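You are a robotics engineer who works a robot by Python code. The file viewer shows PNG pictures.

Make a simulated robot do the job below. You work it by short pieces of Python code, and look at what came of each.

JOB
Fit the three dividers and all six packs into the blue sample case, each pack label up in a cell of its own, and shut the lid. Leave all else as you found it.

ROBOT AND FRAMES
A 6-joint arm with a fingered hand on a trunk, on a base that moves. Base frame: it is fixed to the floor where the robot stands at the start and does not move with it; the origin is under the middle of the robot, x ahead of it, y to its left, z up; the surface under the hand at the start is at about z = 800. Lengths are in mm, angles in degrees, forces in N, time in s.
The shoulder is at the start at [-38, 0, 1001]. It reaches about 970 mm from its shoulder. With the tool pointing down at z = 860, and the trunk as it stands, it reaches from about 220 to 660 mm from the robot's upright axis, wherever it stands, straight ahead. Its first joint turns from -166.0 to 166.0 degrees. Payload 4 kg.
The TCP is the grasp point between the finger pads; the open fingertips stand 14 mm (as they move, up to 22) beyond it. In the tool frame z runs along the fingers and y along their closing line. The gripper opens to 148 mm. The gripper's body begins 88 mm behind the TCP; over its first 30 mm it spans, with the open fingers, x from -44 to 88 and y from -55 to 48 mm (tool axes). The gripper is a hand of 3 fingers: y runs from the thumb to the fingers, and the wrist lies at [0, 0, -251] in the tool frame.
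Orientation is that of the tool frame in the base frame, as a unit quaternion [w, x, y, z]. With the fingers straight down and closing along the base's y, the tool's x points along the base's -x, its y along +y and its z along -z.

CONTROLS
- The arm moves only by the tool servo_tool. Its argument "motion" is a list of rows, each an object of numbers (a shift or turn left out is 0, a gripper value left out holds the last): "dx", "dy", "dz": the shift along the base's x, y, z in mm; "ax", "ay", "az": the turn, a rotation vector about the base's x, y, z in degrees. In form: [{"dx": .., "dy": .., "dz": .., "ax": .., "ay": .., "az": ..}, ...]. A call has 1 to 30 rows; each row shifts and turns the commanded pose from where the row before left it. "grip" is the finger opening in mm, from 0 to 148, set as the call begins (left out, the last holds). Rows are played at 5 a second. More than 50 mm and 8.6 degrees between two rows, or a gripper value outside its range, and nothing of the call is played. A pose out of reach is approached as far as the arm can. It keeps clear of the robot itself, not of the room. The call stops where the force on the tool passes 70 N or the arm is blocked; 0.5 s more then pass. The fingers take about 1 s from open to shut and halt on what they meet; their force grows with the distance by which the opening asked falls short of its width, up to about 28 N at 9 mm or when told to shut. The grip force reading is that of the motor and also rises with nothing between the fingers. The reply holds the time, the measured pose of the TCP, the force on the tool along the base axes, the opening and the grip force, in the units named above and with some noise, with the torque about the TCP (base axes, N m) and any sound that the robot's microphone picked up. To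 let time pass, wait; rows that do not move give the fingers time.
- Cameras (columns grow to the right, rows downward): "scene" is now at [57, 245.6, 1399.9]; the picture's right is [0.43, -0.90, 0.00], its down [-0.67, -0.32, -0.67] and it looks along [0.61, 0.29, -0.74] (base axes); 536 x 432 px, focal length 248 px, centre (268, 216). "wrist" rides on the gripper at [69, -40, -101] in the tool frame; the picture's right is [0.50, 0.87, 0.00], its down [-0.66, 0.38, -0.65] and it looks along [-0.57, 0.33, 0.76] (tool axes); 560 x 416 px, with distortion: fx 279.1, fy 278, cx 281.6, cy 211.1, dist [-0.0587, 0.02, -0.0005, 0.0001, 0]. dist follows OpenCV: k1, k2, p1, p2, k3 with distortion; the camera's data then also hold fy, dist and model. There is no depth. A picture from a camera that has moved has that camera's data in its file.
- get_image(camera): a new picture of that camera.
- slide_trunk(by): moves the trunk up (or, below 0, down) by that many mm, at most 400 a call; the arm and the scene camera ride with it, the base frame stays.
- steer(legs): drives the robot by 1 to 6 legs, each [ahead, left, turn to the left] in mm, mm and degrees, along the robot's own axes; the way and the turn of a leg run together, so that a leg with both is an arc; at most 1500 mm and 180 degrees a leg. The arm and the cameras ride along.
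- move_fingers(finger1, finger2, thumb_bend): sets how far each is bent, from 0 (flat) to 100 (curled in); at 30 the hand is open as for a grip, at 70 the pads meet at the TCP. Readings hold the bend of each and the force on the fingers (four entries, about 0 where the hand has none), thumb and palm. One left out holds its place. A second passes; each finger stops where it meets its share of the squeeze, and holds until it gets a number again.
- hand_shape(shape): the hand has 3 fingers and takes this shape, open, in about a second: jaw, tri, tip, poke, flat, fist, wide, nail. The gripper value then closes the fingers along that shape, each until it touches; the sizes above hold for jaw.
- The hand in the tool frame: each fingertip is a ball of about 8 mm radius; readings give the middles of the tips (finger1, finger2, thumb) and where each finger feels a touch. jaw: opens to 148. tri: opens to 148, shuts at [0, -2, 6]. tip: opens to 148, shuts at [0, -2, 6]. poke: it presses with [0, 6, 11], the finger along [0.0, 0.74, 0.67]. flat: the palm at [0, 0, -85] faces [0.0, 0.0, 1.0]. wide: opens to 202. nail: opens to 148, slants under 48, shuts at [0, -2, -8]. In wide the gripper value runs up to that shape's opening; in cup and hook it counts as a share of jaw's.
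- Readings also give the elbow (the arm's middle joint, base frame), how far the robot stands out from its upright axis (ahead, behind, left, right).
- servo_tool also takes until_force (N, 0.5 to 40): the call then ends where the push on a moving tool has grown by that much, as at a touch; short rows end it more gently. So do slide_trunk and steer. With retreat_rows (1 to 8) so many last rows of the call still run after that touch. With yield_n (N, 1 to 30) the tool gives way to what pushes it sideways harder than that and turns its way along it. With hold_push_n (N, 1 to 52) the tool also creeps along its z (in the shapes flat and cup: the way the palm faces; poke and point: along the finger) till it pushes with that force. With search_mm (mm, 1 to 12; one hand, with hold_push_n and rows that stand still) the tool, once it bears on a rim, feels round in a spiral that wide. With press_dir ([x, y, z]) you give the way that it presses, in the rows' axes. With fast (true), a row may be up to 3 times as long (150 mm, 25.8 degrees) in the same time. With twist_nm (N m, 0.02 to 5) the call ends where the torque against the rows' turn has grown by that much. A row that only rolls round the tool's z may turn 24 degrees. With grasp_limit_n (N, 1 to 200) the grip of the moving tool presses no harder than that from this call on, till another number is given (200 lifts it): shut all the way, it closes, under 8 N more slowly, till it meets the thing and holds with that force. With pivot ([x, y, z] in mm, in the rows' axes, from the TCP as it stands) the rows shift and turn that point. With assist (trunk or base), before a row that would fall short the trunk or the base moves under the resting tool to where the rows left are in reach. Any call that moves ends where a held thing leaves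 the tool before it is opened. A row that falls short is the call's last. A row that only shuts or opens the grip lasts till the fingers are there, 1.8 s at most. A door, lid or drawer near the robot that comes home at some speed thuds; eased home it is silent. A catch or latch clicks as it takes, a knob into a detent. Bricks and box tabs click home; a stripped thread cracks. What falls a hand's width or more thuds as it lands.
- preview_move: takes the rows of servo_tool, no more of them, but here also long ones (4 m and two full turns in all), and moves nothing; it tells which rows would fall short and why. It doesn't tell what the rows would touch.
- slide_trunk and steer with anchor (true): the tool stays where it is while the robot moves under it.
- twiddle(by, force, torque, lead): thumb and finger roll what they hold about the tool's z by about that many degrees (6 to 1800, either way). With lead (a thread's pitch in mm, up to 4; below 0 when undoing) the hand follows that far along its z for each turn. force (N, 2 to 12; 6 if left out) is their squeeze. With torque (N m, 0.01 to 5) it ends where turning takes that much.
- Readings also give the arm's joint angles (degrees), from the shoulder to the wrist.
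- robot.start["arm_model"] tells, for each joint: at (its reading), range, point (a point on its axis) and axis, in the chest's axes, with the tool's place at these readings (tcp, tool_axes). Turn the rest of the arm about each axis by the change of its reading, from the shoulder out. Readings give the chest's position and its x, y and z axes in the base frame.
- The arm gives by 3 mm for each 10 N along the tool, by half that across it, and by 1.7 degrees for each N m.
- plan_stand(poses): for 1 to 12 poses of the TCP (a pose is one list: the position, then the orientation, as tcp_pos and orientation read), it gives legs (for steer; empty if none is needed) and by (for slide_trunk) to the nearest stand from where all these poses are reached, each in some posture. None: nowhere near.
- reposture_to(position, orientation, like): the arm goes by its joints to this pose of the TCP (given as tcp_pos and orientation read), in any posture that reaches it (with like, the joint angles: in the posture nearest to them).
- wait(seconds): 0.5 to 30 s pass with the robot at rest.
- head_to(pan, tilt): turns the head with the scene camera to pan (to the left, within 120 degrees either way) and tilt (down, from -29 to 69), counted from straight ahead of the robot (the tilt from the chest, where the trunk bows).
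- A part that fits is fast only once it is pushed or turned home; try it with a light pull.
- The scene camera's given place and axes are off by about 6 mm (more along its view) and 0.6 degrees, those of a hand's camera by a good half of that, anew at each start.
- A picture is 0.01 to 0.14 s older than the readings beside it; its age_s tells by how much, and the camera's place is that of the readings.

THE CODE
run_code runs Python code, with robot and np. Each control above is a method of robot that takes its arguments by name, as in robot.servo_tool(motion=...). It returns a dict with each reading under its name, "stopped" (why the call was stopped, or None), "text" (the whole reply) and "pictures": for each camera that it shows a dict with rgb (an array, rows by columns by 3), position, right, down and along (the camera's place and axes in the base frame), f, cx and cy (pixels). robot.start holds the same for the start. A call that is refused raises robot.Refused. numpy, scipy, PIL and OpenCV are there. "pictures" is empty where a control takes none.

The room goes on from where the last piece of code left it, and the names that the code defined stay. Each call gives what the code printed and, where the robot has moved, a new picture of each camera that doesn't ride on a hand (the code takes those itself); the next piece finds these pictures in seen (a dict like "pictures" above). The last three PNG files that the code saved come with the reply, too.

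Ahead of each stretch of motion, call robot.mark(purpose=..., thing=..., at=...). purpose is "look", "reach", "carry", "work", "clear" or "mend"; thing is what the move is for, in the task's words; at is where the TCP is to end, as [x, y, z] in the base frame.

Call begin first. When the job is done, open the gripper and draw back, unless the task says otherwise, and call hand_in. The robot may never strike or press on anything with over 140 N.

Request:
begin()

```text
The code runs in /workdir/runs/start0.
time: 0.0
tcp_pos: [393.3, 154.2, 1005.0]
orientation: [0.0, -0.001, 1.0, 0.0]
ft_force: [0.0, -0.7, 0.0]
torque: [0.01, -0.02, -0.02]
gripper_width: 148.0
gripper_force: 0.1
shape: jaw
bend: [30.0, 30.0, 30.0]
finger forces: [0.0, 0.0, 0.0, 0.1, 0.1, 0.0]
fingertips: [[70.9, 40.8, 6.0], [-71.3, 41.0, 5.6], [0.0, -81.8, 5.8]]
joint angles: [-22.5, 3.1, 0.0, 99.4, -4.7, 67.1, -66.0]
elbow: [87.4, 19.9, 1353.7]
trunk travel left (down, up): [-150.0, 167.0]
robot x, y, heading: [-0.6, 0.3, -0.1]
stands out: [476.0, 316.0, 374.0, 260.0]
chest position: [-66.6, 0.2, 1006.2]
chest axes: [[0.9806, 0.0, -0.196], [0.0, 1.0, 0.0], [0.196, 0.0, 0.9806]]
head pan, tilt: [25.4, 47.6]
at 0 s; pictures: scene
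```

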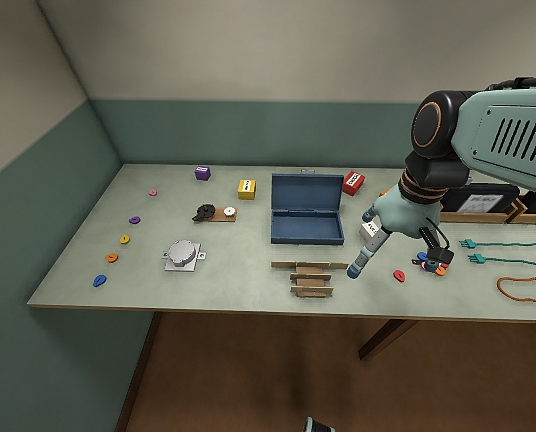

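```python
import cv2, json
from PIL import Image
print({k:v for k,v in robot.start.items() if k not in('pictures','text')})
def save(p,name,scale=2,crop=None):
    im=p['rgb']
    if crop: im=im[crop[1]:crop[3],crop[0]:crop[2]]
    im=cv2.resize(im,None,fx=scale,fy=scale,interpolation=cv2.INTER_CUBIC)
    Image.fromarray(im).save(name)
s0=robot.get_image(camera='scene')['pictures']['scene']
w0=robot.get_image(camera='wrist')['pictures']['wrist']
print({k:v for k,v in s0.items() if k!='rgb'})
print({k:v for k,v in w0.items() if k!='rgb'})
save(s0,'s0.png',5,(180,150,440,320))
save(w0,'w0.png',2)
save(s0,'s0f.png',2.5)
```

```text
{'stopped': None, 'time': 0.0, 'tcp_pos': [393.3, 154.2, 1005.0], 'orientation': [0.0, -0.001, 1.0, 0.0], 'ft_force': [0.0, -0.7, 0.0], 'torque': [0.01, -0.02, -0.02], 'gripper_width': 148.0, 'gripper_force': 0.1, 'shape': 'jaw', 'bend': [30.0, 30.0, 30.0], 'finger forces': [0.0, 0.0, 0.0, 0.1, 0.1, 0.0], 'fingertips': [[70.9, 40.8, 6.0], [-71.3, 41.0, 5.6], [0.0, -81.8, 5.8]], 'joint angles': [-22.5, 3.1, 0.0, 99.4, -4.7, 67.1, -66.0], 'elbow': [87.4, 19.9, 1353.7], 'trunk travel left (down, up)': [-150.0, 167.0], 'robot x, y, heading': [-0.6, 0.3, -0.1], 'stands out': [476.0, 316.0, 374.0, 260.0], 'chest position': [-66.6, 0.2, 1006.2], 'chest axes': [[0.9806, 0.0, -0.196], [0.0, 1.0, 0.0], [0.196, 0.0, 0.9806]], 'head pan, tilt': [25.4, 47.6], 'arm_model': {'at': [-22.53, 3.1, 0.0, 99.37, -4.67, 67.13, -66.03], 'range': [[-164.0, 164.0], [-84.0, 118.0], [0.0, 0.0], [2.0, 147.0], [-164.0, 164.0], [-115.0, 115.0], [-172.0, 172.0]], 'point': [[30.0, 0.0, -167.5], [30.0, 0.0, 0.0], [35.6, 2.3, 112.2], [83.8, 22.3, 371.8], [191.1, 66.8, 385.0], [403.0, 154.7, 334.3], [416.8, 154.7, 265.7]], 'axis': [[0.0, 0.0, -1.0], [-0.3831, 0.9237, 0.0], [0.0,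 0.0, 0.0], [-0.3831, 0.9237, 0.0], [0.9019, 0.3741, -0.2159], [-0.3981, 0.9139, -0.0794], [0.196, 0.0002, -0.9806]], 'slides': [False, False, False, False, False, False, False], 'tcp': [452.2, 154.8, 88.5], 'tool_axes': [[-0.9806, 0.0003, -0.196], [0.0003, 1.0, 0.0002], [0.196, 0.0002, -0.9806]]}}
{'position': array([  57. ,  245.6, 1399.9]), 'right': array([ 0.4284, -0.9036,  0.    ]), 'down': array([-0.6669, -0.3162, -0.6747]), 'along': array([ 0.6097,  0.289 , -0.7381]), 'f': 247.8, 'cx': 268.0, 'cy': 216.0, 'age_s': 0.023}
{'position': array([ 324.9,  115.7, 1105.7]), 'right': array([-4.984e-01,  8.669e-01,  7.000e-04]), 'down': array([0.6565, 0.3769, 0.6534]), 'along': array([ 0.5662,  0.3261, -0.7571]), 'f': 279.1, 'cx': 281.6, 'cy': 211.1, 'fy': 278.0, 'dist': array([-0.0587,  0.02  , -0.0005,  0.0001,  0.    ]), 'model': 'radial', 'age_s': 0.031}
at 0 s; pictures: s0.png, w0.png, s0f.png
```

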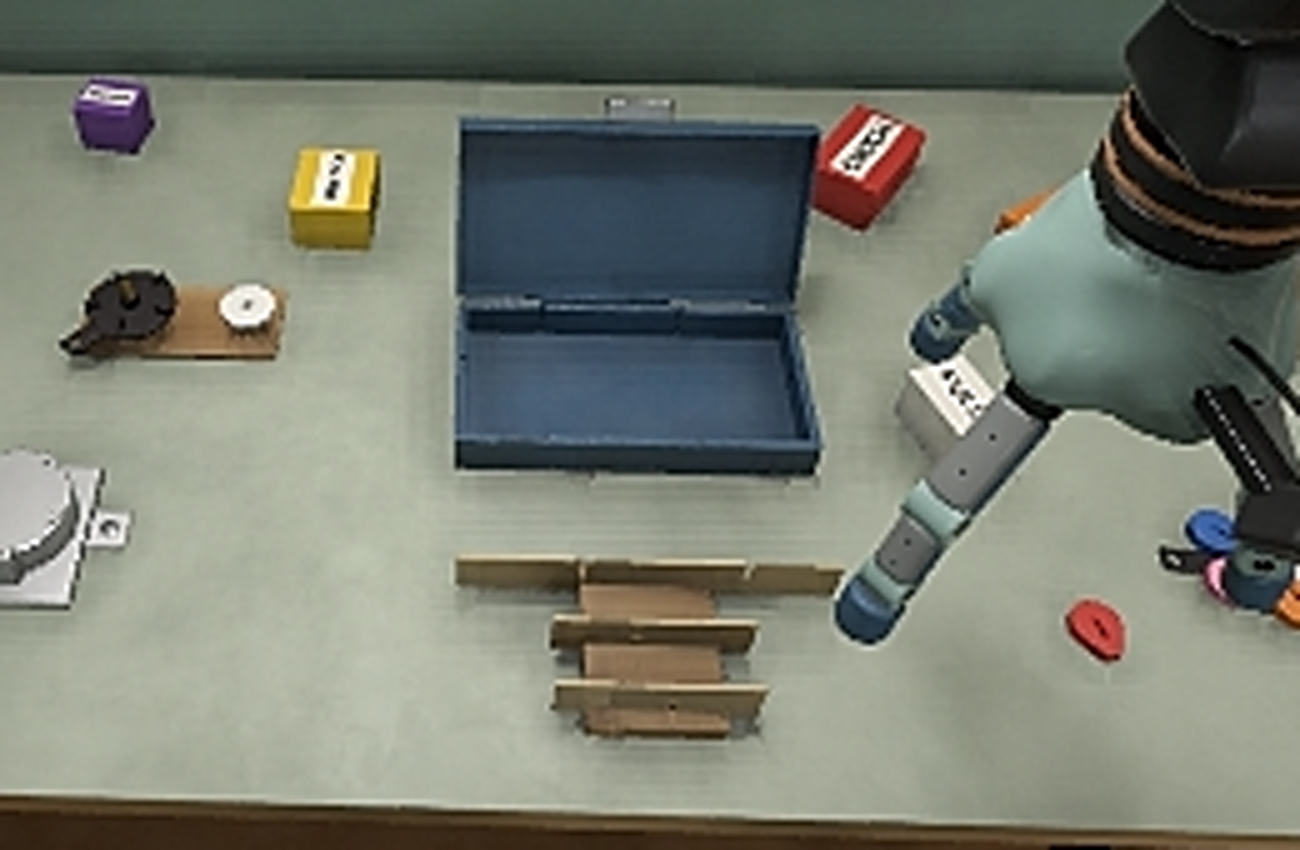

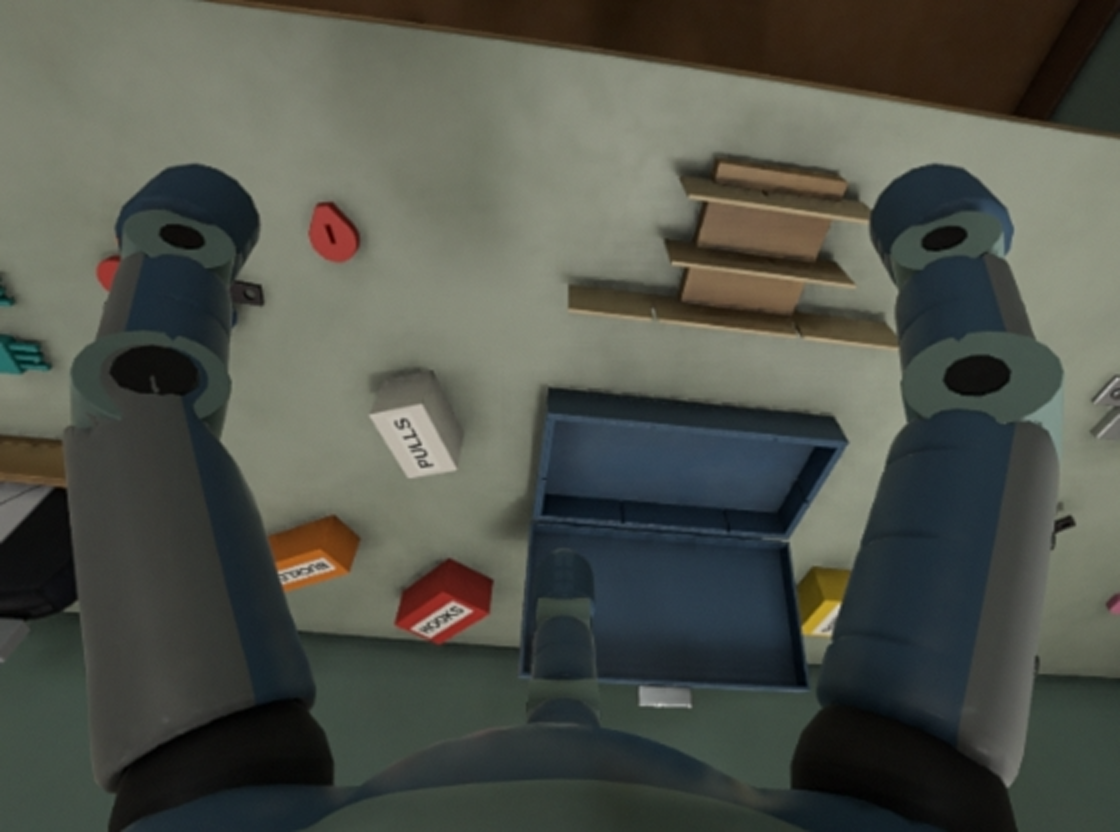

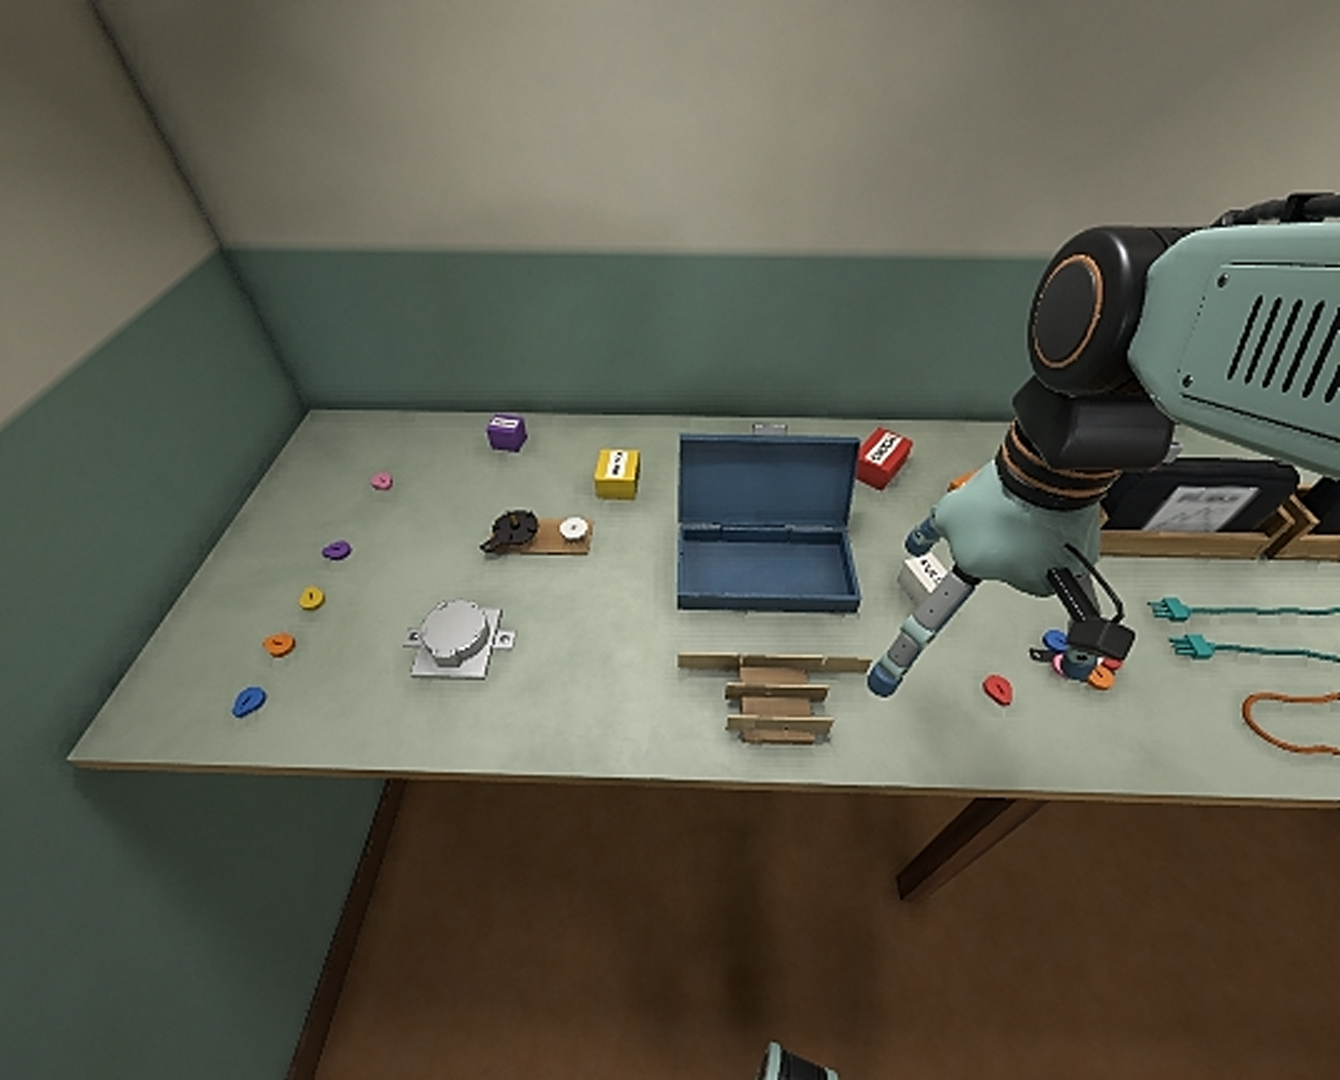

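```python
from scipy.spatial.transform import Rotation as Rot
np.set_printoptions(precision=1,suppress=True,linewidth=160)
def grab(cam,n=6):
    ps=[robot.get_image(camera=cam)['pictures'][cam] for i in range(n)]
    p=dict(ps[-1]); p['rgb']=np.clip(np.mean([q['rgb'].astype(float) for q in ps],0)+.5,0,255).astype(np.uint8)
    for k in ('position','right','down','along'): p[k]=np.mean([q[k] for q in ps],0)
    return p
def ray(p,u,v):
    if 'dist' in p:
        K=np.array([[p['f'],0,p['cx']],[0,p['fy'],p['cy']],[0,0,1.]])
        x,y=cv2.undistortPoints(np.array([[[u,v]]],float),K,np.array(p['dist'],float))[0,0]
    else: x=(u-p['cx'])/p['f']; y=(v-p['cy'])/p['f']
    d=x*p['right']+y*p['down']+p['along']
    return d/np.linalg.norm(d)
def onz(p,u,v,z):
    d=ray(p,u,v); return p['position']+d*(z-p['position'][2])/d[2]
def proj(p,X):
    X=np.atleast_2d(X)-p['position']
    x=X@p['right']/(X@p['along']); y=X@p['down']/(X@p['along'])
    if 'dist' in p:
        k1,k2,p1,p2,k3=p['dist']; r=x*x+y*y; s=1+k1*r+k2*r*r+k3*r**3
        x,y=x*s+2*p1*x*y+p2*(r+2*x*x), y*s+p1*(r+2*y*y)+2*p2*x*y
    return np.stack([x*p['f']+p['cx'],y*p.get('fy',p['f'])+p['cy']],-1)
def tri(obs):
    A=np.zeros((3,3));b=np.zeros(3)
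    for p,u,v in obs:
        d=ray(p,u,v);M=np.eye(3)-np.outer(d,d);A+=M;b+=M@p['position']
    X=np.linalg.solve(A,b)
    return X,[np.linalg.norm(proj(p,X)[0]-[u,v]) for p,u,v in obs]
def zoom(p,name,crop,scale,gamma=1.0,grid=10,pts=None,lines=None):
    x0,y0,x1,y1=crop
    im=p['rgb'][y0:y1,x0:x1].astype(float)/255
    im=(im**gamma*255).astype(np.uint8)
    im=cv2.resize(im,None,fx=scale,fy=scale,interpolation=cv2.INTER_CUBIC)
    T=lambda u,v:(int(round((u-x0+.5)*scale-.5)),int(round((v-y0+.5)*scale-.5)))
    if grid:
      for u in range((x0//grid+1)*grid,x1,grid):
        a=T(u,y0)[0]; cv2.line(im,(a,0),(a,8),(255,255,0),1); cv2.putText(im,str(u),(a-12,20),0,.38,(255,255,0),1)
      for v in range((y0//grid+1)*grid,y1,grid):
        a=T(x0,v)[1]; cv2.line(im,(0,a),(8,a),(255,255,0),1); cv2.putText(im,str(v),(10,a+4),0,.38,(255,255,0),1)
    if pts is not None:
        for q in proj(p,np.array(pts)): cv2.circle(im,T(*q),3,(255,0,255),1)
    if lines is not None:
        for L in lines:
            L=np.array(L,float)
            for a,b in zip(L[:-1],L[1:]):
                q=proj(p,np.linspace(a,b,8))
                for c,d in zip(q[:-1],q[1:]): cv2.line(im,T(*c),T(*d),(255,0,255),1,cv2.LINE_AA)
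    Image.fromarray(im).save(name)
S0=grab('scene',10);W0=grab('wrist',10)
zoom(S0,'a.png',(262,160,362,305),9,0.8)
zoom(W0,'b.png',(270,65,460,190),7,0.8)
zoom(W0,'c.png',(245,180,435,365),6,0.6)
print(robot.get_image(camera='scene')['time'])
```

```text
Traceback (most recent call last):
  File "code2", line 55, in <module>
    print(robot.get_image(camera='scene')['time'])
          ~~~~~~~~~~~~~~~~~~~~~~~~~~~~~~~^^^^^^^^
KeyError: 'time'
at 0 s; pictures: a.png, b.png, c.png
```

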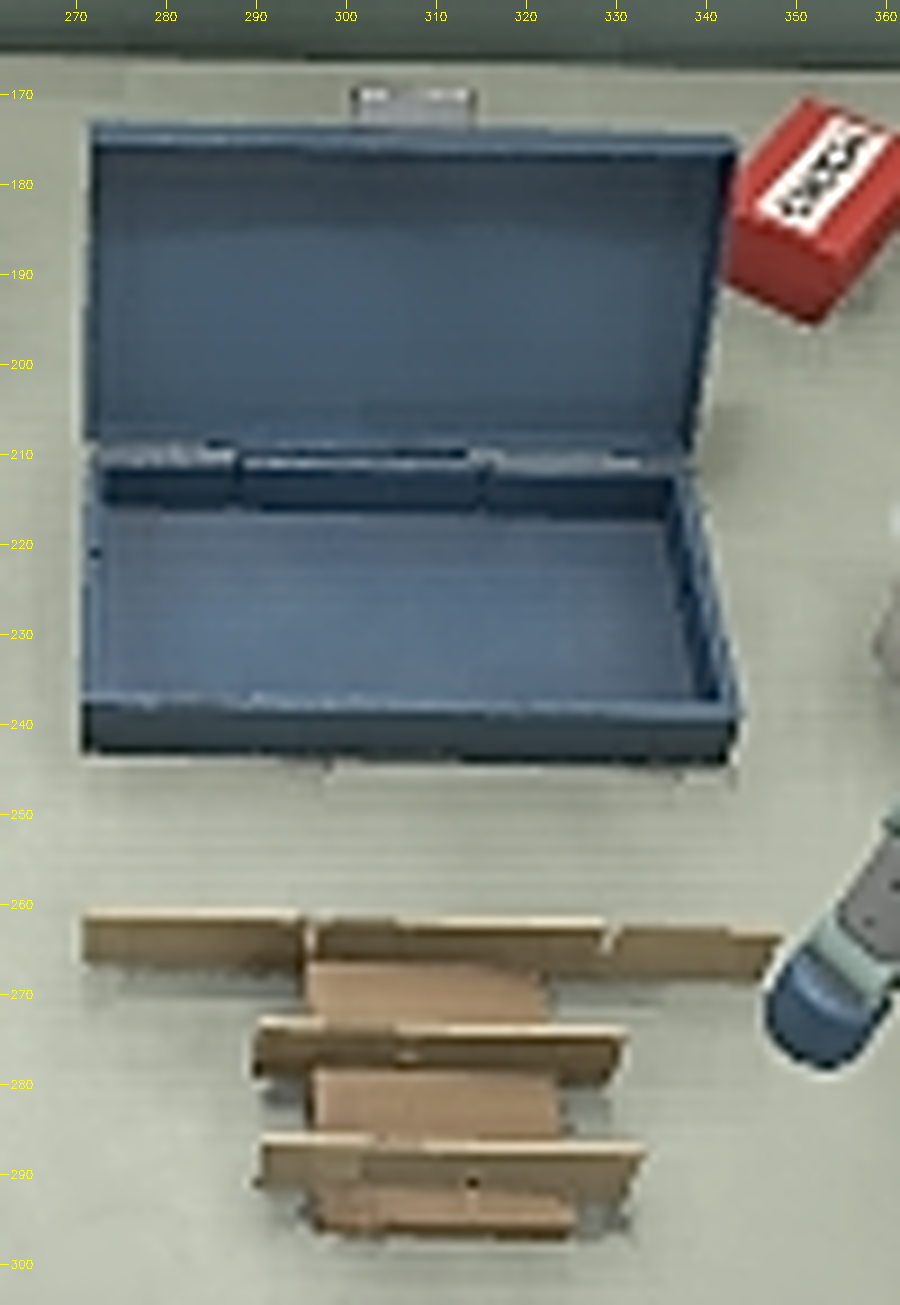

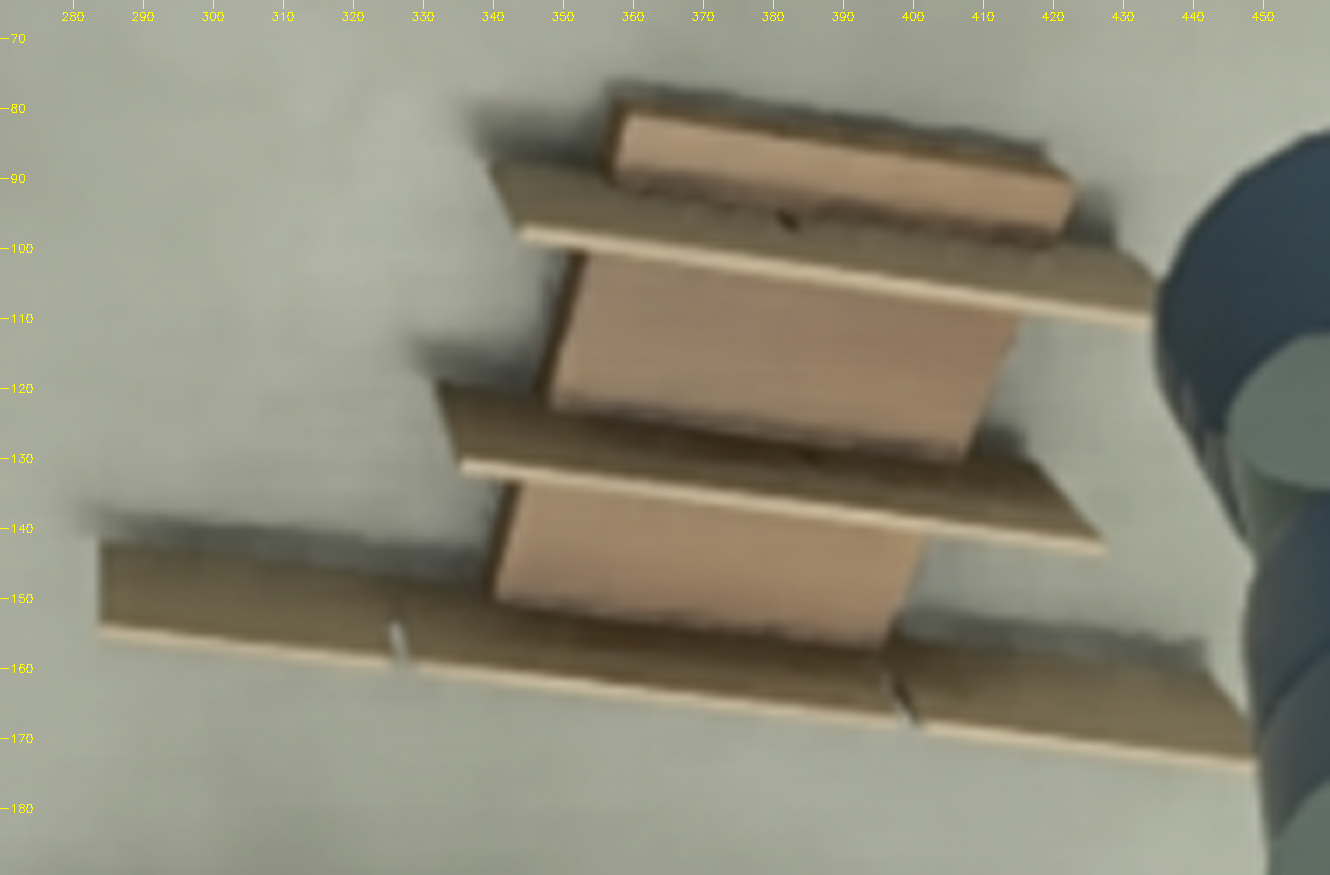

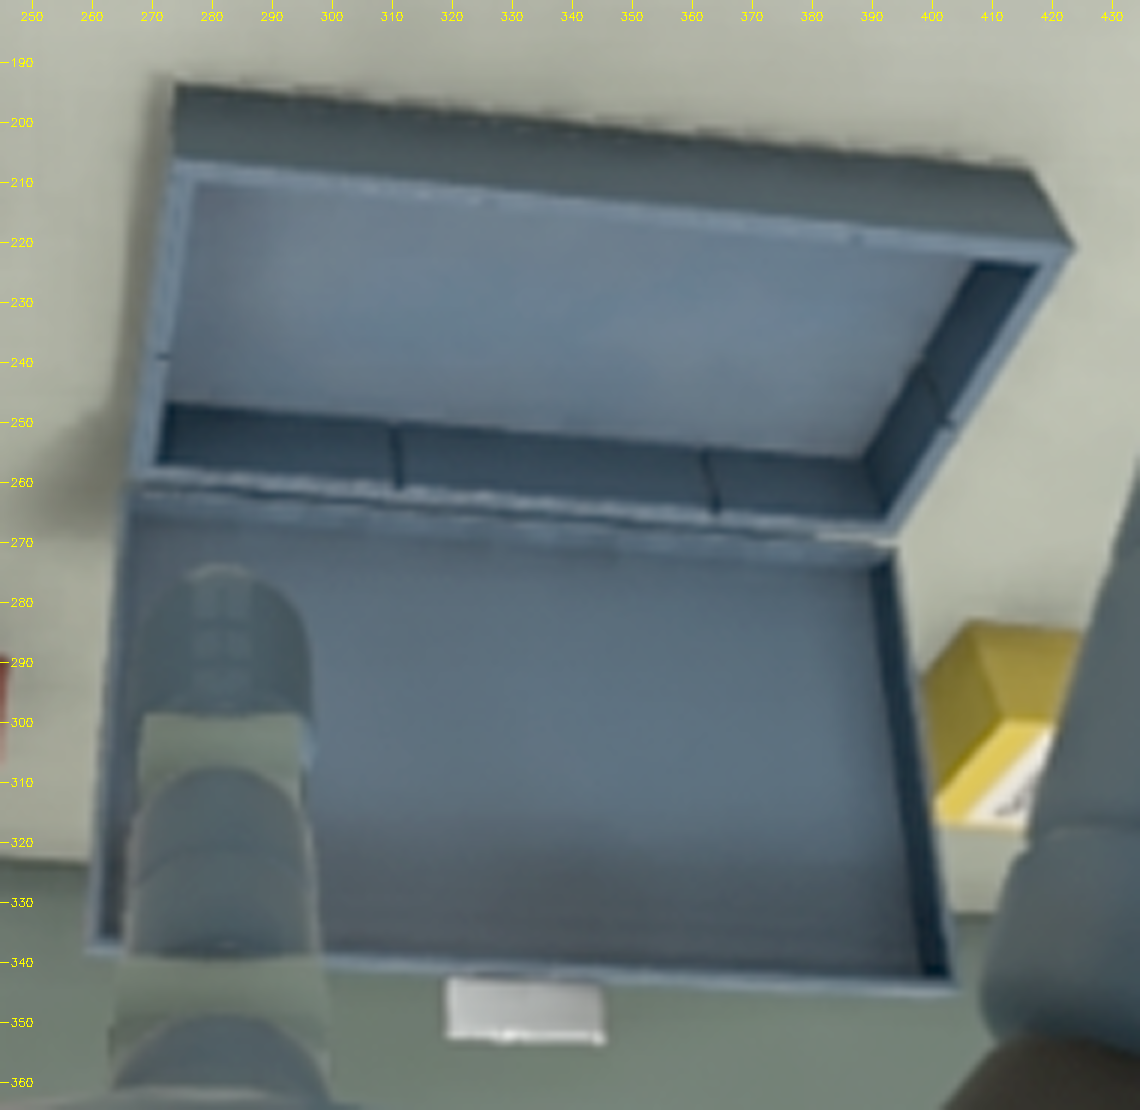

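```python
def zp(crop,sc): return lambda X,Y:(crop[0]+(X+.5)/sc-.5,crop[1]+(Y+.5)/sc-.5)
a=zp((262,160),9);b=zp((270,65),7);c=zp((245,180),6)
P={
'case FL top':(a(80,697),c(1075,245)),
'case FR top':(a(741,708),c(172,160)),
'case FL bot':(a(80,753),c(1030,171)),
'case FR bot':(a(731,765),c(175,84)),
'case BL top':(a(90,455),c(897,535)),
'case BR top':(a(692,462),c(130,480)),
'lid L top':(a(91,124),c(958,995)),
'lid R top':(a(738,138),c(85,952)),
'latch L':(a(355,88),c(604,1044)),
'latch R':(a(474,90),c(447,1038)),
'groove back L':(a(238,470),c(716,513)),
'groove back R':(a(487,476),c(399,487)),
'groove left':(a(96,552),c(950,425)),
'groove right':(a(703,556),c(162,356)),
'long R top':(a(783,934),b(99,632)),
'long slotR':(a(610,926),b(403,665)),
'long slotL':(a(309,916),b(915,724)),
's2 L top':(a(257,1021),b(1105,549)),
's2 R top':(a(628,1032),b(461,466)),
's1 R top':(a(646,1148),b(522,233)),
's2 R bot':(a(610,1083),b(437,380)),
's2 L bot':(a(253,1076),b(1035,460)),
'rack FL':(a(315,1222),b(1075,182)),
'rack FR':(a(575,1227),b(627,113)),
}
for k,(s,w) in P.items():
    X,e=tri([(S0,*s),(W0,*w)]); print(k,X,np.array(e), '| on z830', onz(S0,*s,830), onz(W0,*w,830))
```

```text
case FL top [459.9 429.1 817.2] [1.6 3.3] | on z830 [456.4 427.1 830. ] [449.2 411.1 830. ]
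case FR top [553.6 232.4 807.8] [2.2 4.6] | on z830 [543.  234.1 830. ] [529.3 221.  830. ]
case FL bot [459.7 428.6 788.5] [1.2 2.5] | on z830 [436.4 417.8 830. ] [438.8 384.8 830. ]
case FR bot [545.8 229.  788.6] [2.  4.1] | on z830 [519.5 231.5 830. ] [511.  211.7 830. ]
case BL top [563.8 474.  815.5] [1. 2.] | on z830 [555.6 469.4 830. ] [547.7 453.3 830. ]
case BR top [662.2 277.6 805.5] [1.4 2.6] | on z830 [643.5 276.  830. ] [628.7 263.3 830. ]
lid L top [609.6 496.9 924.9] [1.2 2.4] | on z830 [726.7 548.1 830. ] [748.9 689.3 830. ]
lid R top [714.8 297.6 913.5] [0.7 1.4] | on z830 [831.5 305.6 830. ] [878.  375.8 830. ]
latch L [660.8 420.5 931.7] [0.7 1.4] | on z830 [796.  458.4 830. ] [850.5 595.5 830. ]
latch R [678.1 383.6 931.1] [0.7 1.4] | on z830 [816.  413.1 830. ] [876.  536.2 830. ]
groove back L [583.1 423.9 812.7] [0.8 1.6] | on z830 [571.2 419.3 830. ] [564.5 403.8 830. ]
groove back R [622.1 342.5 808.7] [1.  1.9] | on z830 [606.  339.3 830. ] [596.7 324.8 830. ]
groove left [522.3 452.4 815.2] [1.1 2.2] | on z830 [515.  448.4 830. ] [508.2 432.2 830. ]
groove right [614.6 261.7 807. ] [2.1 4.2] | on z830 [601.6 261.4 830. ] [583.9 248.3 830. ]
long R top [466.2 200.2 822.2] [1.8 4. ] | on z830 [465.6 202.8 830. ] [458.  195.1 830. ]
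long slotR [446.6 247.5 822.1] [1.9 4.2] | on z830 [446.4 249.6 830. ] [438.7 240.6 830. ]
long slotL [411.  330.  822.9] [1.7 3.8] | on z830 [411.5 331.2 830. ] [404.8 321.  830. ]
s2 L top [370.3 330.2 826.1] [1.8 4. ] | on z830 [372.5 332.1 830. ] [366.2 323.5 830. ]
s2 R top [411.2 232.5 827.6] [2.  4.7] | on z830 [414.5 235.3 830. ] [406.3 228.  830. ]
s1 R top [377.5 218.1 830.4] [2.1 5.2] | on z830 [382.  221.1 830. ] [374.  214.4 830. ]
s2 R bot [409.4 231.7 800.4] [2.2 4.9] | on z830 [396.8 235.5 830. ] [397.3 216.8 830. ]
s2 L bot [369.2 328.8 796.7] [1.7 3.8] | on z830 [355.9 326.7 830. ] [361.3 302.6 830. ]
rack FL [332.5 295.3 802.7] [1.7 3.9] | on z830 [323.1 295.6 830. ] [329.3 276.1 830. ]
rack FR [359.5 228.6 807.5] [2.  4.7] | on z830 [351.6 232.2 830. ] [354.  216.7 830. ]
at 0 s; pictures: none, as the robot has not moved
```

```python
th=np.radians(25.0)
Rt=np.array([[np.cos(th),np.sin(th),0],[-np.sin(th),np.cos(th),0],[0,0,1]])
for k,(u,v,z) in {'edge L':(28,304,800),'edge R':(535,319,800),'back L':(124,164,800),'back R':(400,168,800),'purple':(202,169,835),'yellow':(247,185,835),'red':(354,179,835),'white':(372,228,835),'orange':(384,192,835),'leg foot':(362,358,0),'leg top':(400,320,500),'robot bit':(312,419,300)}.items():
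    X=onz(S0,u,v,z); print(k,X,Rt@X)
for k,(u,v,z) in {'white':(208,220,835),'red':(220,310,835),'orange':(152,287,835),'edgeA':(110,1,800),'edgeB':(555,66,800)}.items():
    X=onz(W0,u,v,z); print('w',k,X,Rt@X)
for k in ['case FL top','case FR top','case BL top','case BR top','lid L top','long R top','s1 R top','rack FL']:
    s,w=P[k]; print(k,Rt@tri([(S0,*s),(W0,*w)])[0])
zoom(S0,'a.png',(340,140,536,300),6,0.8)
zoom(W0,'b.png',(0,120,280,360),4,0.7,20)
zoom(S0,'c.png',(170,150,280,240),9,0.8)
```

```text
edge L [ 31.2 891.  800. ] [404.8 794.3 800. ]
edge R [ 524.7 -235.   800. ] [ 376.2 -434.8  800. ]
back L [ 560.5 1131.   800. ] [986.  788.2 800. ]
back R [1012.1  116.1  800. ] [ 966.4 -322.5  800. ]
purple [633.  791.5 835. ] [908.2 449.9 835. ]
yellow [624.6 595.7 835. ] [817.8 275.9 835. ]
red [817.4 265.6 835. ] [ 853.1 -104.7  835. ]
white [612.  168.2 835. ] [ 625.7 -106.1  835. ]
orange [791.6 158.8 835. ] [ 784.5 -190.6  835. ]
leg foot [542.5 -46.9   0. ] [ 471.8 -271.7    0. ]
leg top [548.7 -40.8 500. ] [ 480.  -268.9  500. ]
robot bit [175.8 134.4 300. ] [216.1  47.5 300. ]
w white [589.4 155.7 835. ] [ 599.9 -108.   835. ]
w red [798.3 254.7 835. ] [ 831.1 -106.5  835. ]
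w orange [787.2 125.8 835. ] [ 766.6 -218.6  835. ]
w edgeA [413.7 -10.4 800. ] [ 370.6 -184.3  800. ]
w edgeB [242.3 392.6 800. ] [385.5 253.5 800. ]
case FL top [598.1 194.5 817.2]
case FR top [600.  -23.3 807.8]
case BL top [711.3 191.3 815.5]
case BR top [717.5 -28.3 805.5]
lid L top [762.5 192.7 924.9]
long R top [507.1 -15.6 822.2]
s1 R top [434.3  38.1 830.4]
rack FL [426.1 127.2 802.7]
at 0 s; pictures: a.png, b.png, c.png
```

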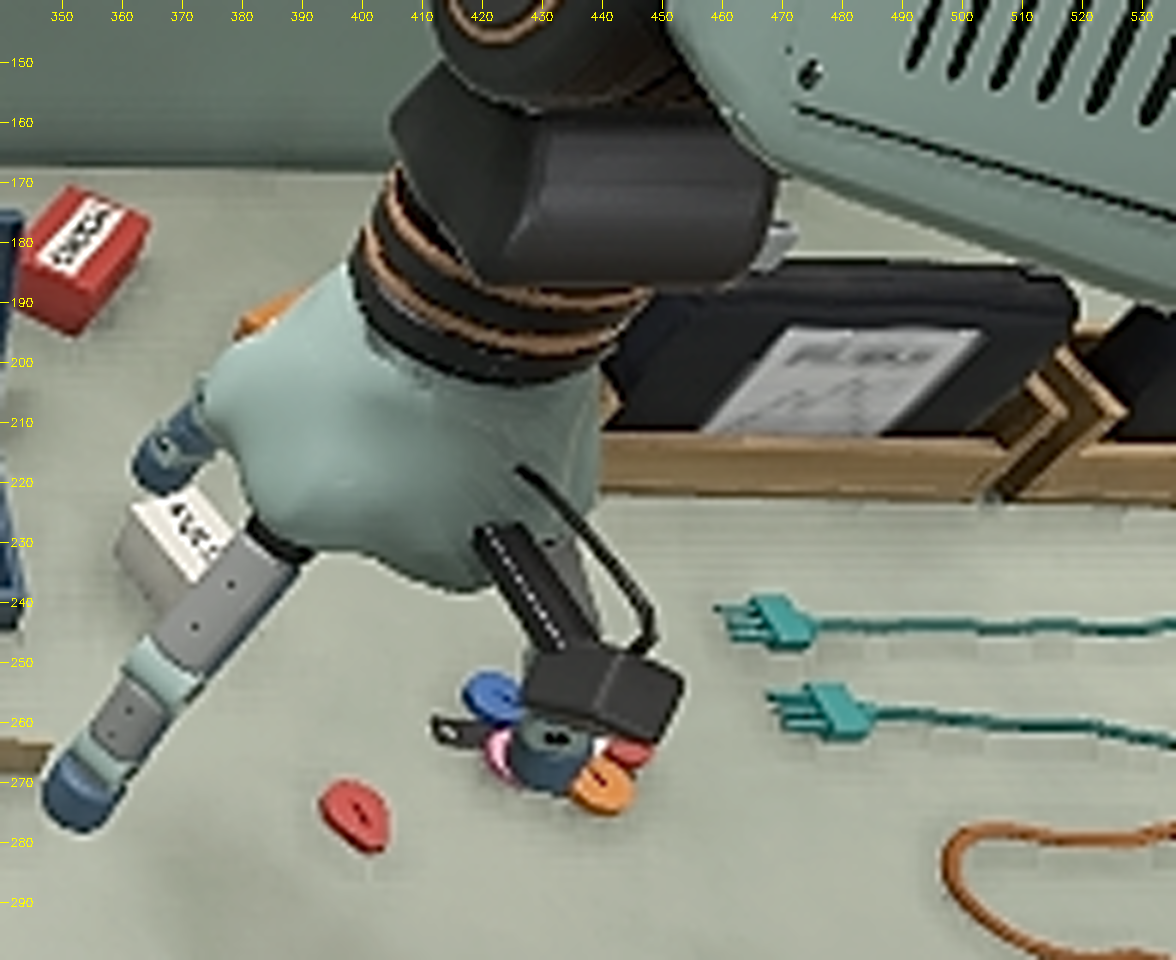

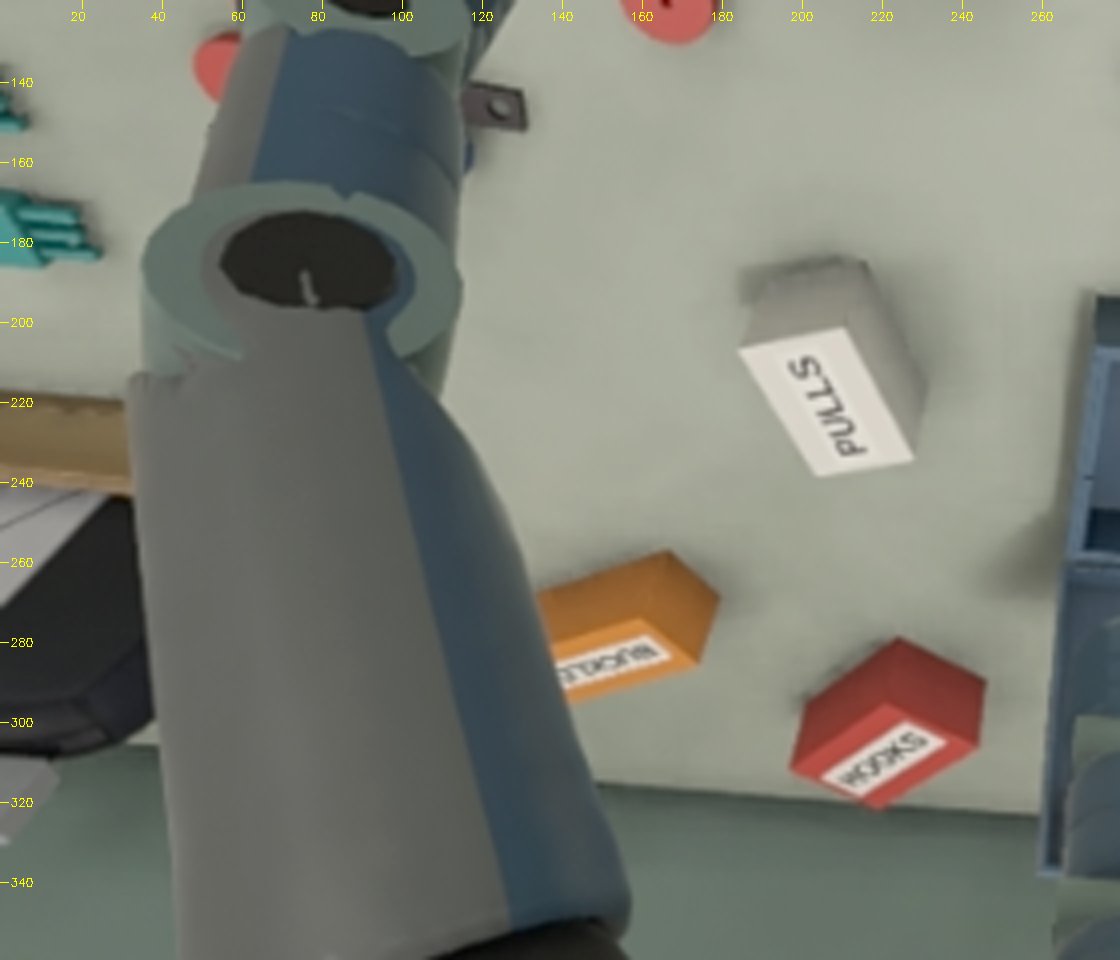

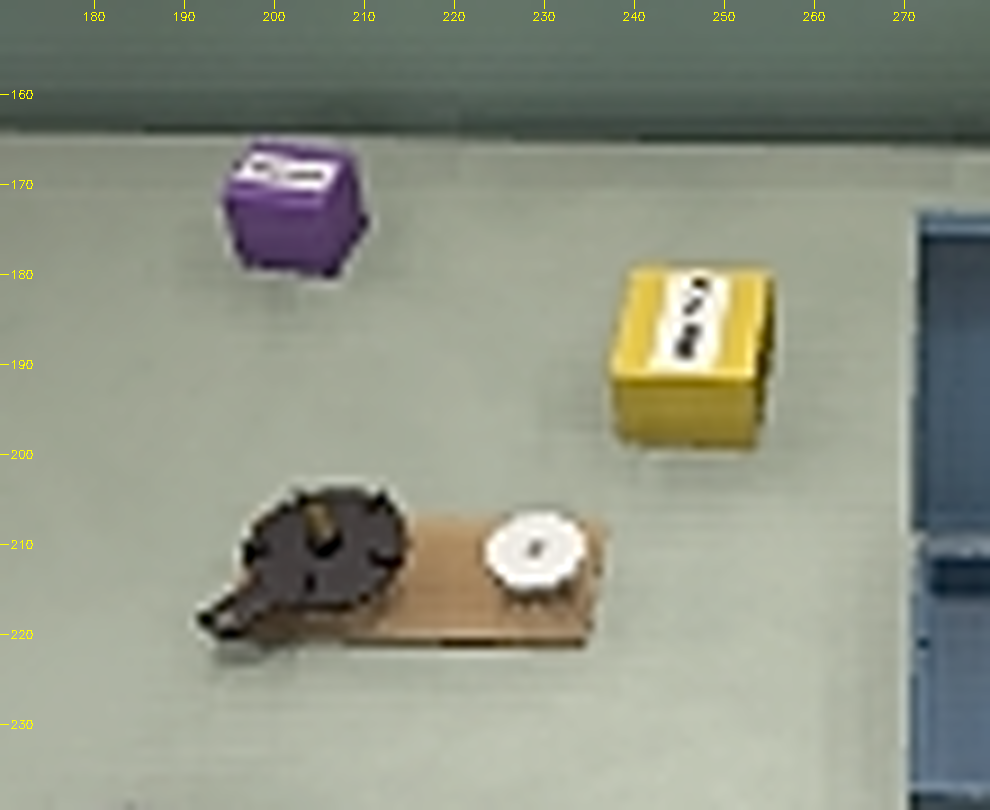

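```python
def Rz(d): return Rot.from_euler('z',d,degrees=True).as_matrix()
RD=np.diag([-1.,1,-1])
def quat(R):
    q=Rot.from_matrix(R).as_quat(); return [float(q[3]),float(q[0]),float(q[1]),float(q[2])]
def Rq(q): return Rot.from_quat([q[1],q[2],q[3],q[0]]).as_matrix()
def T2B(a,b,z): return Rt.T@np.array([a,b,z])
def pose(a,b,z,yaw): return [float(x) for x in T2B(a,b,z)]+quat(Rz(25+yaw)@RD)
for nm,ps in {'case':[pose(690,170,830,-90),pose(690,0,830,-90),pose(430,80,830,-90)],
              'red':[pose(690,170,830,-90),pose(840,-105,830,-90)],
              'purple':[pose(900,450,830,-90)],
              'all':[pose(900,450,830,-90),pose(840,-105,830,-90),pose(430,80,830,-90)]}.items():
    try:
        r=robot.plan_stand(poses=ps); print(nm,{k:v for k,v in r.items() if k!='pictures'})
    except Exception as e: print(nm,e)
r=robot.preview_move(motion=[{'dx':300,'dy':-154,'dz':-175}]);print(r['text'])
r=robot.preview_move(motion=[{'dx':360,'dy':-154,'dz':-175}]);print(r['text'])
r=robot.preview_move(motion=[{'dx':-250,'dy':-154,'dz':-175}]);print(r['text'])
zoom(S0,'a.png',(220,300,440,432),5,0.5)
```

```text
case {'stopped': None, 'text': 'legs: [[150.0, 75.0, 0.0]]\nby: 0.0', 'legs': [[150.0, 75.0, 0.0]], 'by': 0.0}
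red {'stopped': None, 'text': 'legs: [[300.0, 150.0, 0.0]]\nby: -100.0', 'legs': [[300.0, 150.0, 0.0]], 'by': -100.0}
purple {'stopped': None, 'text': 'legs: [[225.0, 450.0, 0.0], [0.0, 0.0, 15.0]]\nby: -100.0', 'legs': [[225.0, 450.0, 0.0], [0.0, 0.0, 15.0]], 'by': -100.0}
all {'stopped': None, 'text': 'legs: [[225.0, 450.0, 0.0], [0.0, 0.0, 15.0]]\nby: -100.0', 'legs': [[225.0, 450.0, 0.0], [0.0, 0.0, 15.0]], 'by': -100.0}
would fall short: row 1 (row 1: the arm is stretched; short by 16.0 mm and 0.0 degrees; the last pose is in reach with the trunk moved by 100.0 mm; with assist the robot looks for a place from which the rows are in reach)
fingertips at the last pose, as now bent (base frame): [[623.0, 42.0, 824.0], [765.0, 42.0, 824.0], [694.0, -81.0, 824.0]]
would fall short: row 1 (row 1: the arm is stretched; short by 92.0 mm and 0.0 degrees; no clear posture reaches the last pose from here; it does with the base 100.0 mm ahead and 0.0 to the left and the trunk moved by 150.0; it does with the tool turned by [0.0, -30.0, 0.0] degrees about the base axes; with assist the robot looks for a place from which the rows are in reach)
fingertips at the last pose, as now bent (base frame): [[683.0, 42.0, 824.0], [825.0, 42.0, 824.0], [754.0, -81.0, 824.0]]
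would fall short: row 1 (row 1: joint 3 at its end (1 is at the shoulder); short by 92.0 mm and 0.0 degrees; no clear posture reaches the last pose from here; it does with the base -100.0 mm ahead and 0.0 to the left; it does with the tool turned by [-21.0, 21.0, 0.0] degrees about the base axes; with assist the robot looks for a place from which the rows are in reach)
fingertips at the last pose, as now bent (base frame): [[73.0, 42.0, 824.0], [215.0, 42.0, 824.0], [144.0, -81.0, 824.0]]
at 0 s; pictures: scene, a.png
```

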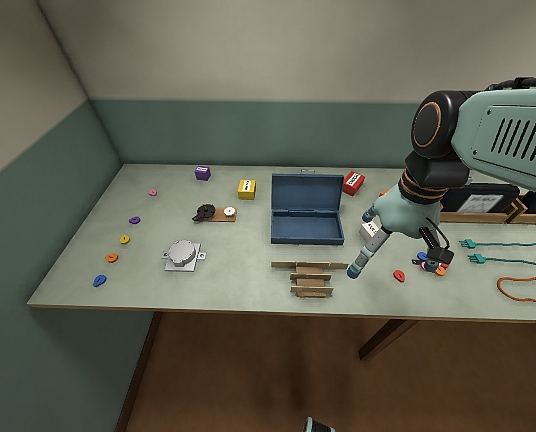

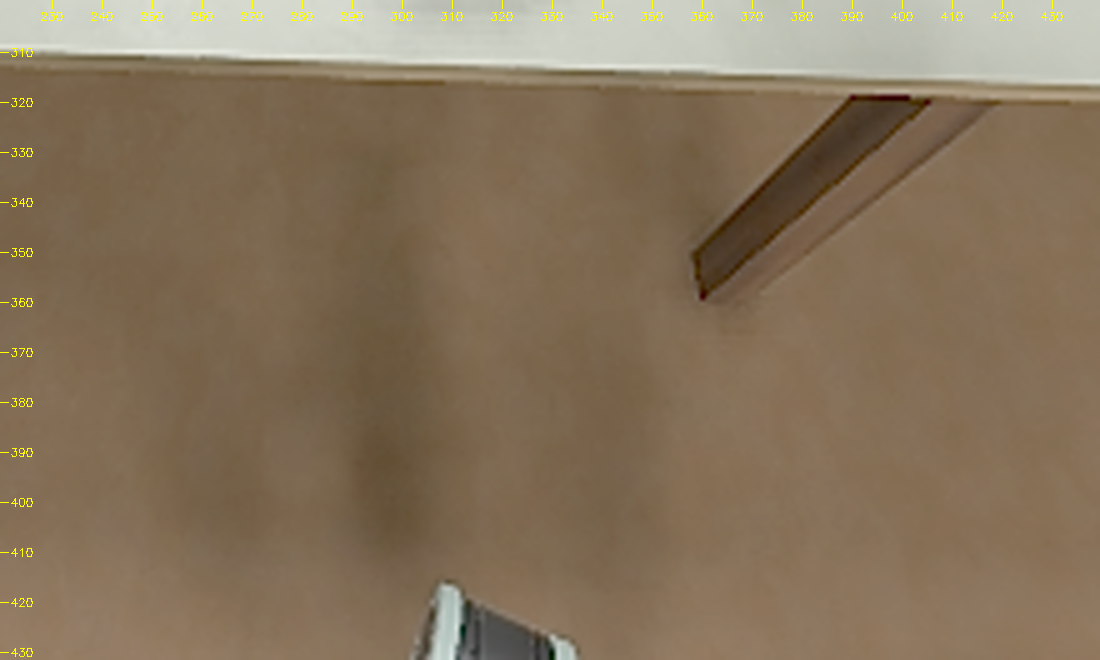

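```python
robot.mark(purpose='look',thing='the room between the robot and the table',at=[393,154,1005])
r=robot.head_to(pan=-20,tilt=64); print(r['text'])
S1=grab('scene',6); print({k:v for k,v in S1.items() if k!='rgb'})
zoom(S1,'a.png',(0,0,536,432),2.5,0.7,20)
```

```text
time: 1.5
tcp_pos: [393.3, 154.2, 1005.0]
orientation: [0.0, -0.001, 1.0, 0.0]
ft_force: [0.1, 0.3, 0.0]
torque: [0.0, -0.03, -0.01]
gripper_width: 148.0
gripper_force: 0.1
shape: jaw
bend: [30.0, 30.0, 30.0]
finger forces: [0.0, 0.0, 0.0, 0.0, 0.0, 0.1]
fingertips: [[70.9, 40.8, 6.0], [-71.3, 41.0, 5.6], [0.0, -81.8, 5.8]]
joint angles: [-22.5, 3.1, 0.0, 99.4, -4.7, 67.1, -66.0]
elbow: [87.4, 19.9, 1353.7]
trunk travel left (down, up): [-150.0, 167.0]
robot x, y, heading: [-0.6, 0.3, -0.1]
stands out: [476.0, 316.0, 348.0, 260.0]
chest position: [-66.6, 0.2, 1006.2]
chest axes: [[0.9806, 0.0, -0.196], [0.0, 1.0, 0.0], [0.196, 0.0, 0.9806]]
head pan, tilt: [-19.9, 64.0]
{'position': array([  42.6,  188. , 1378.6]), 'right': array([-0.3, -0.9,  0. ]), 'down': array([-0.8,  0.3, -0.4]), 'along': array([ 0.4, -0.1, -0.9]), 'f': 247.8, 'cx': 268.0, 'cy': 216.0, 'age_s': 0.046}
at 2 s; pictures: scene, a.png
```

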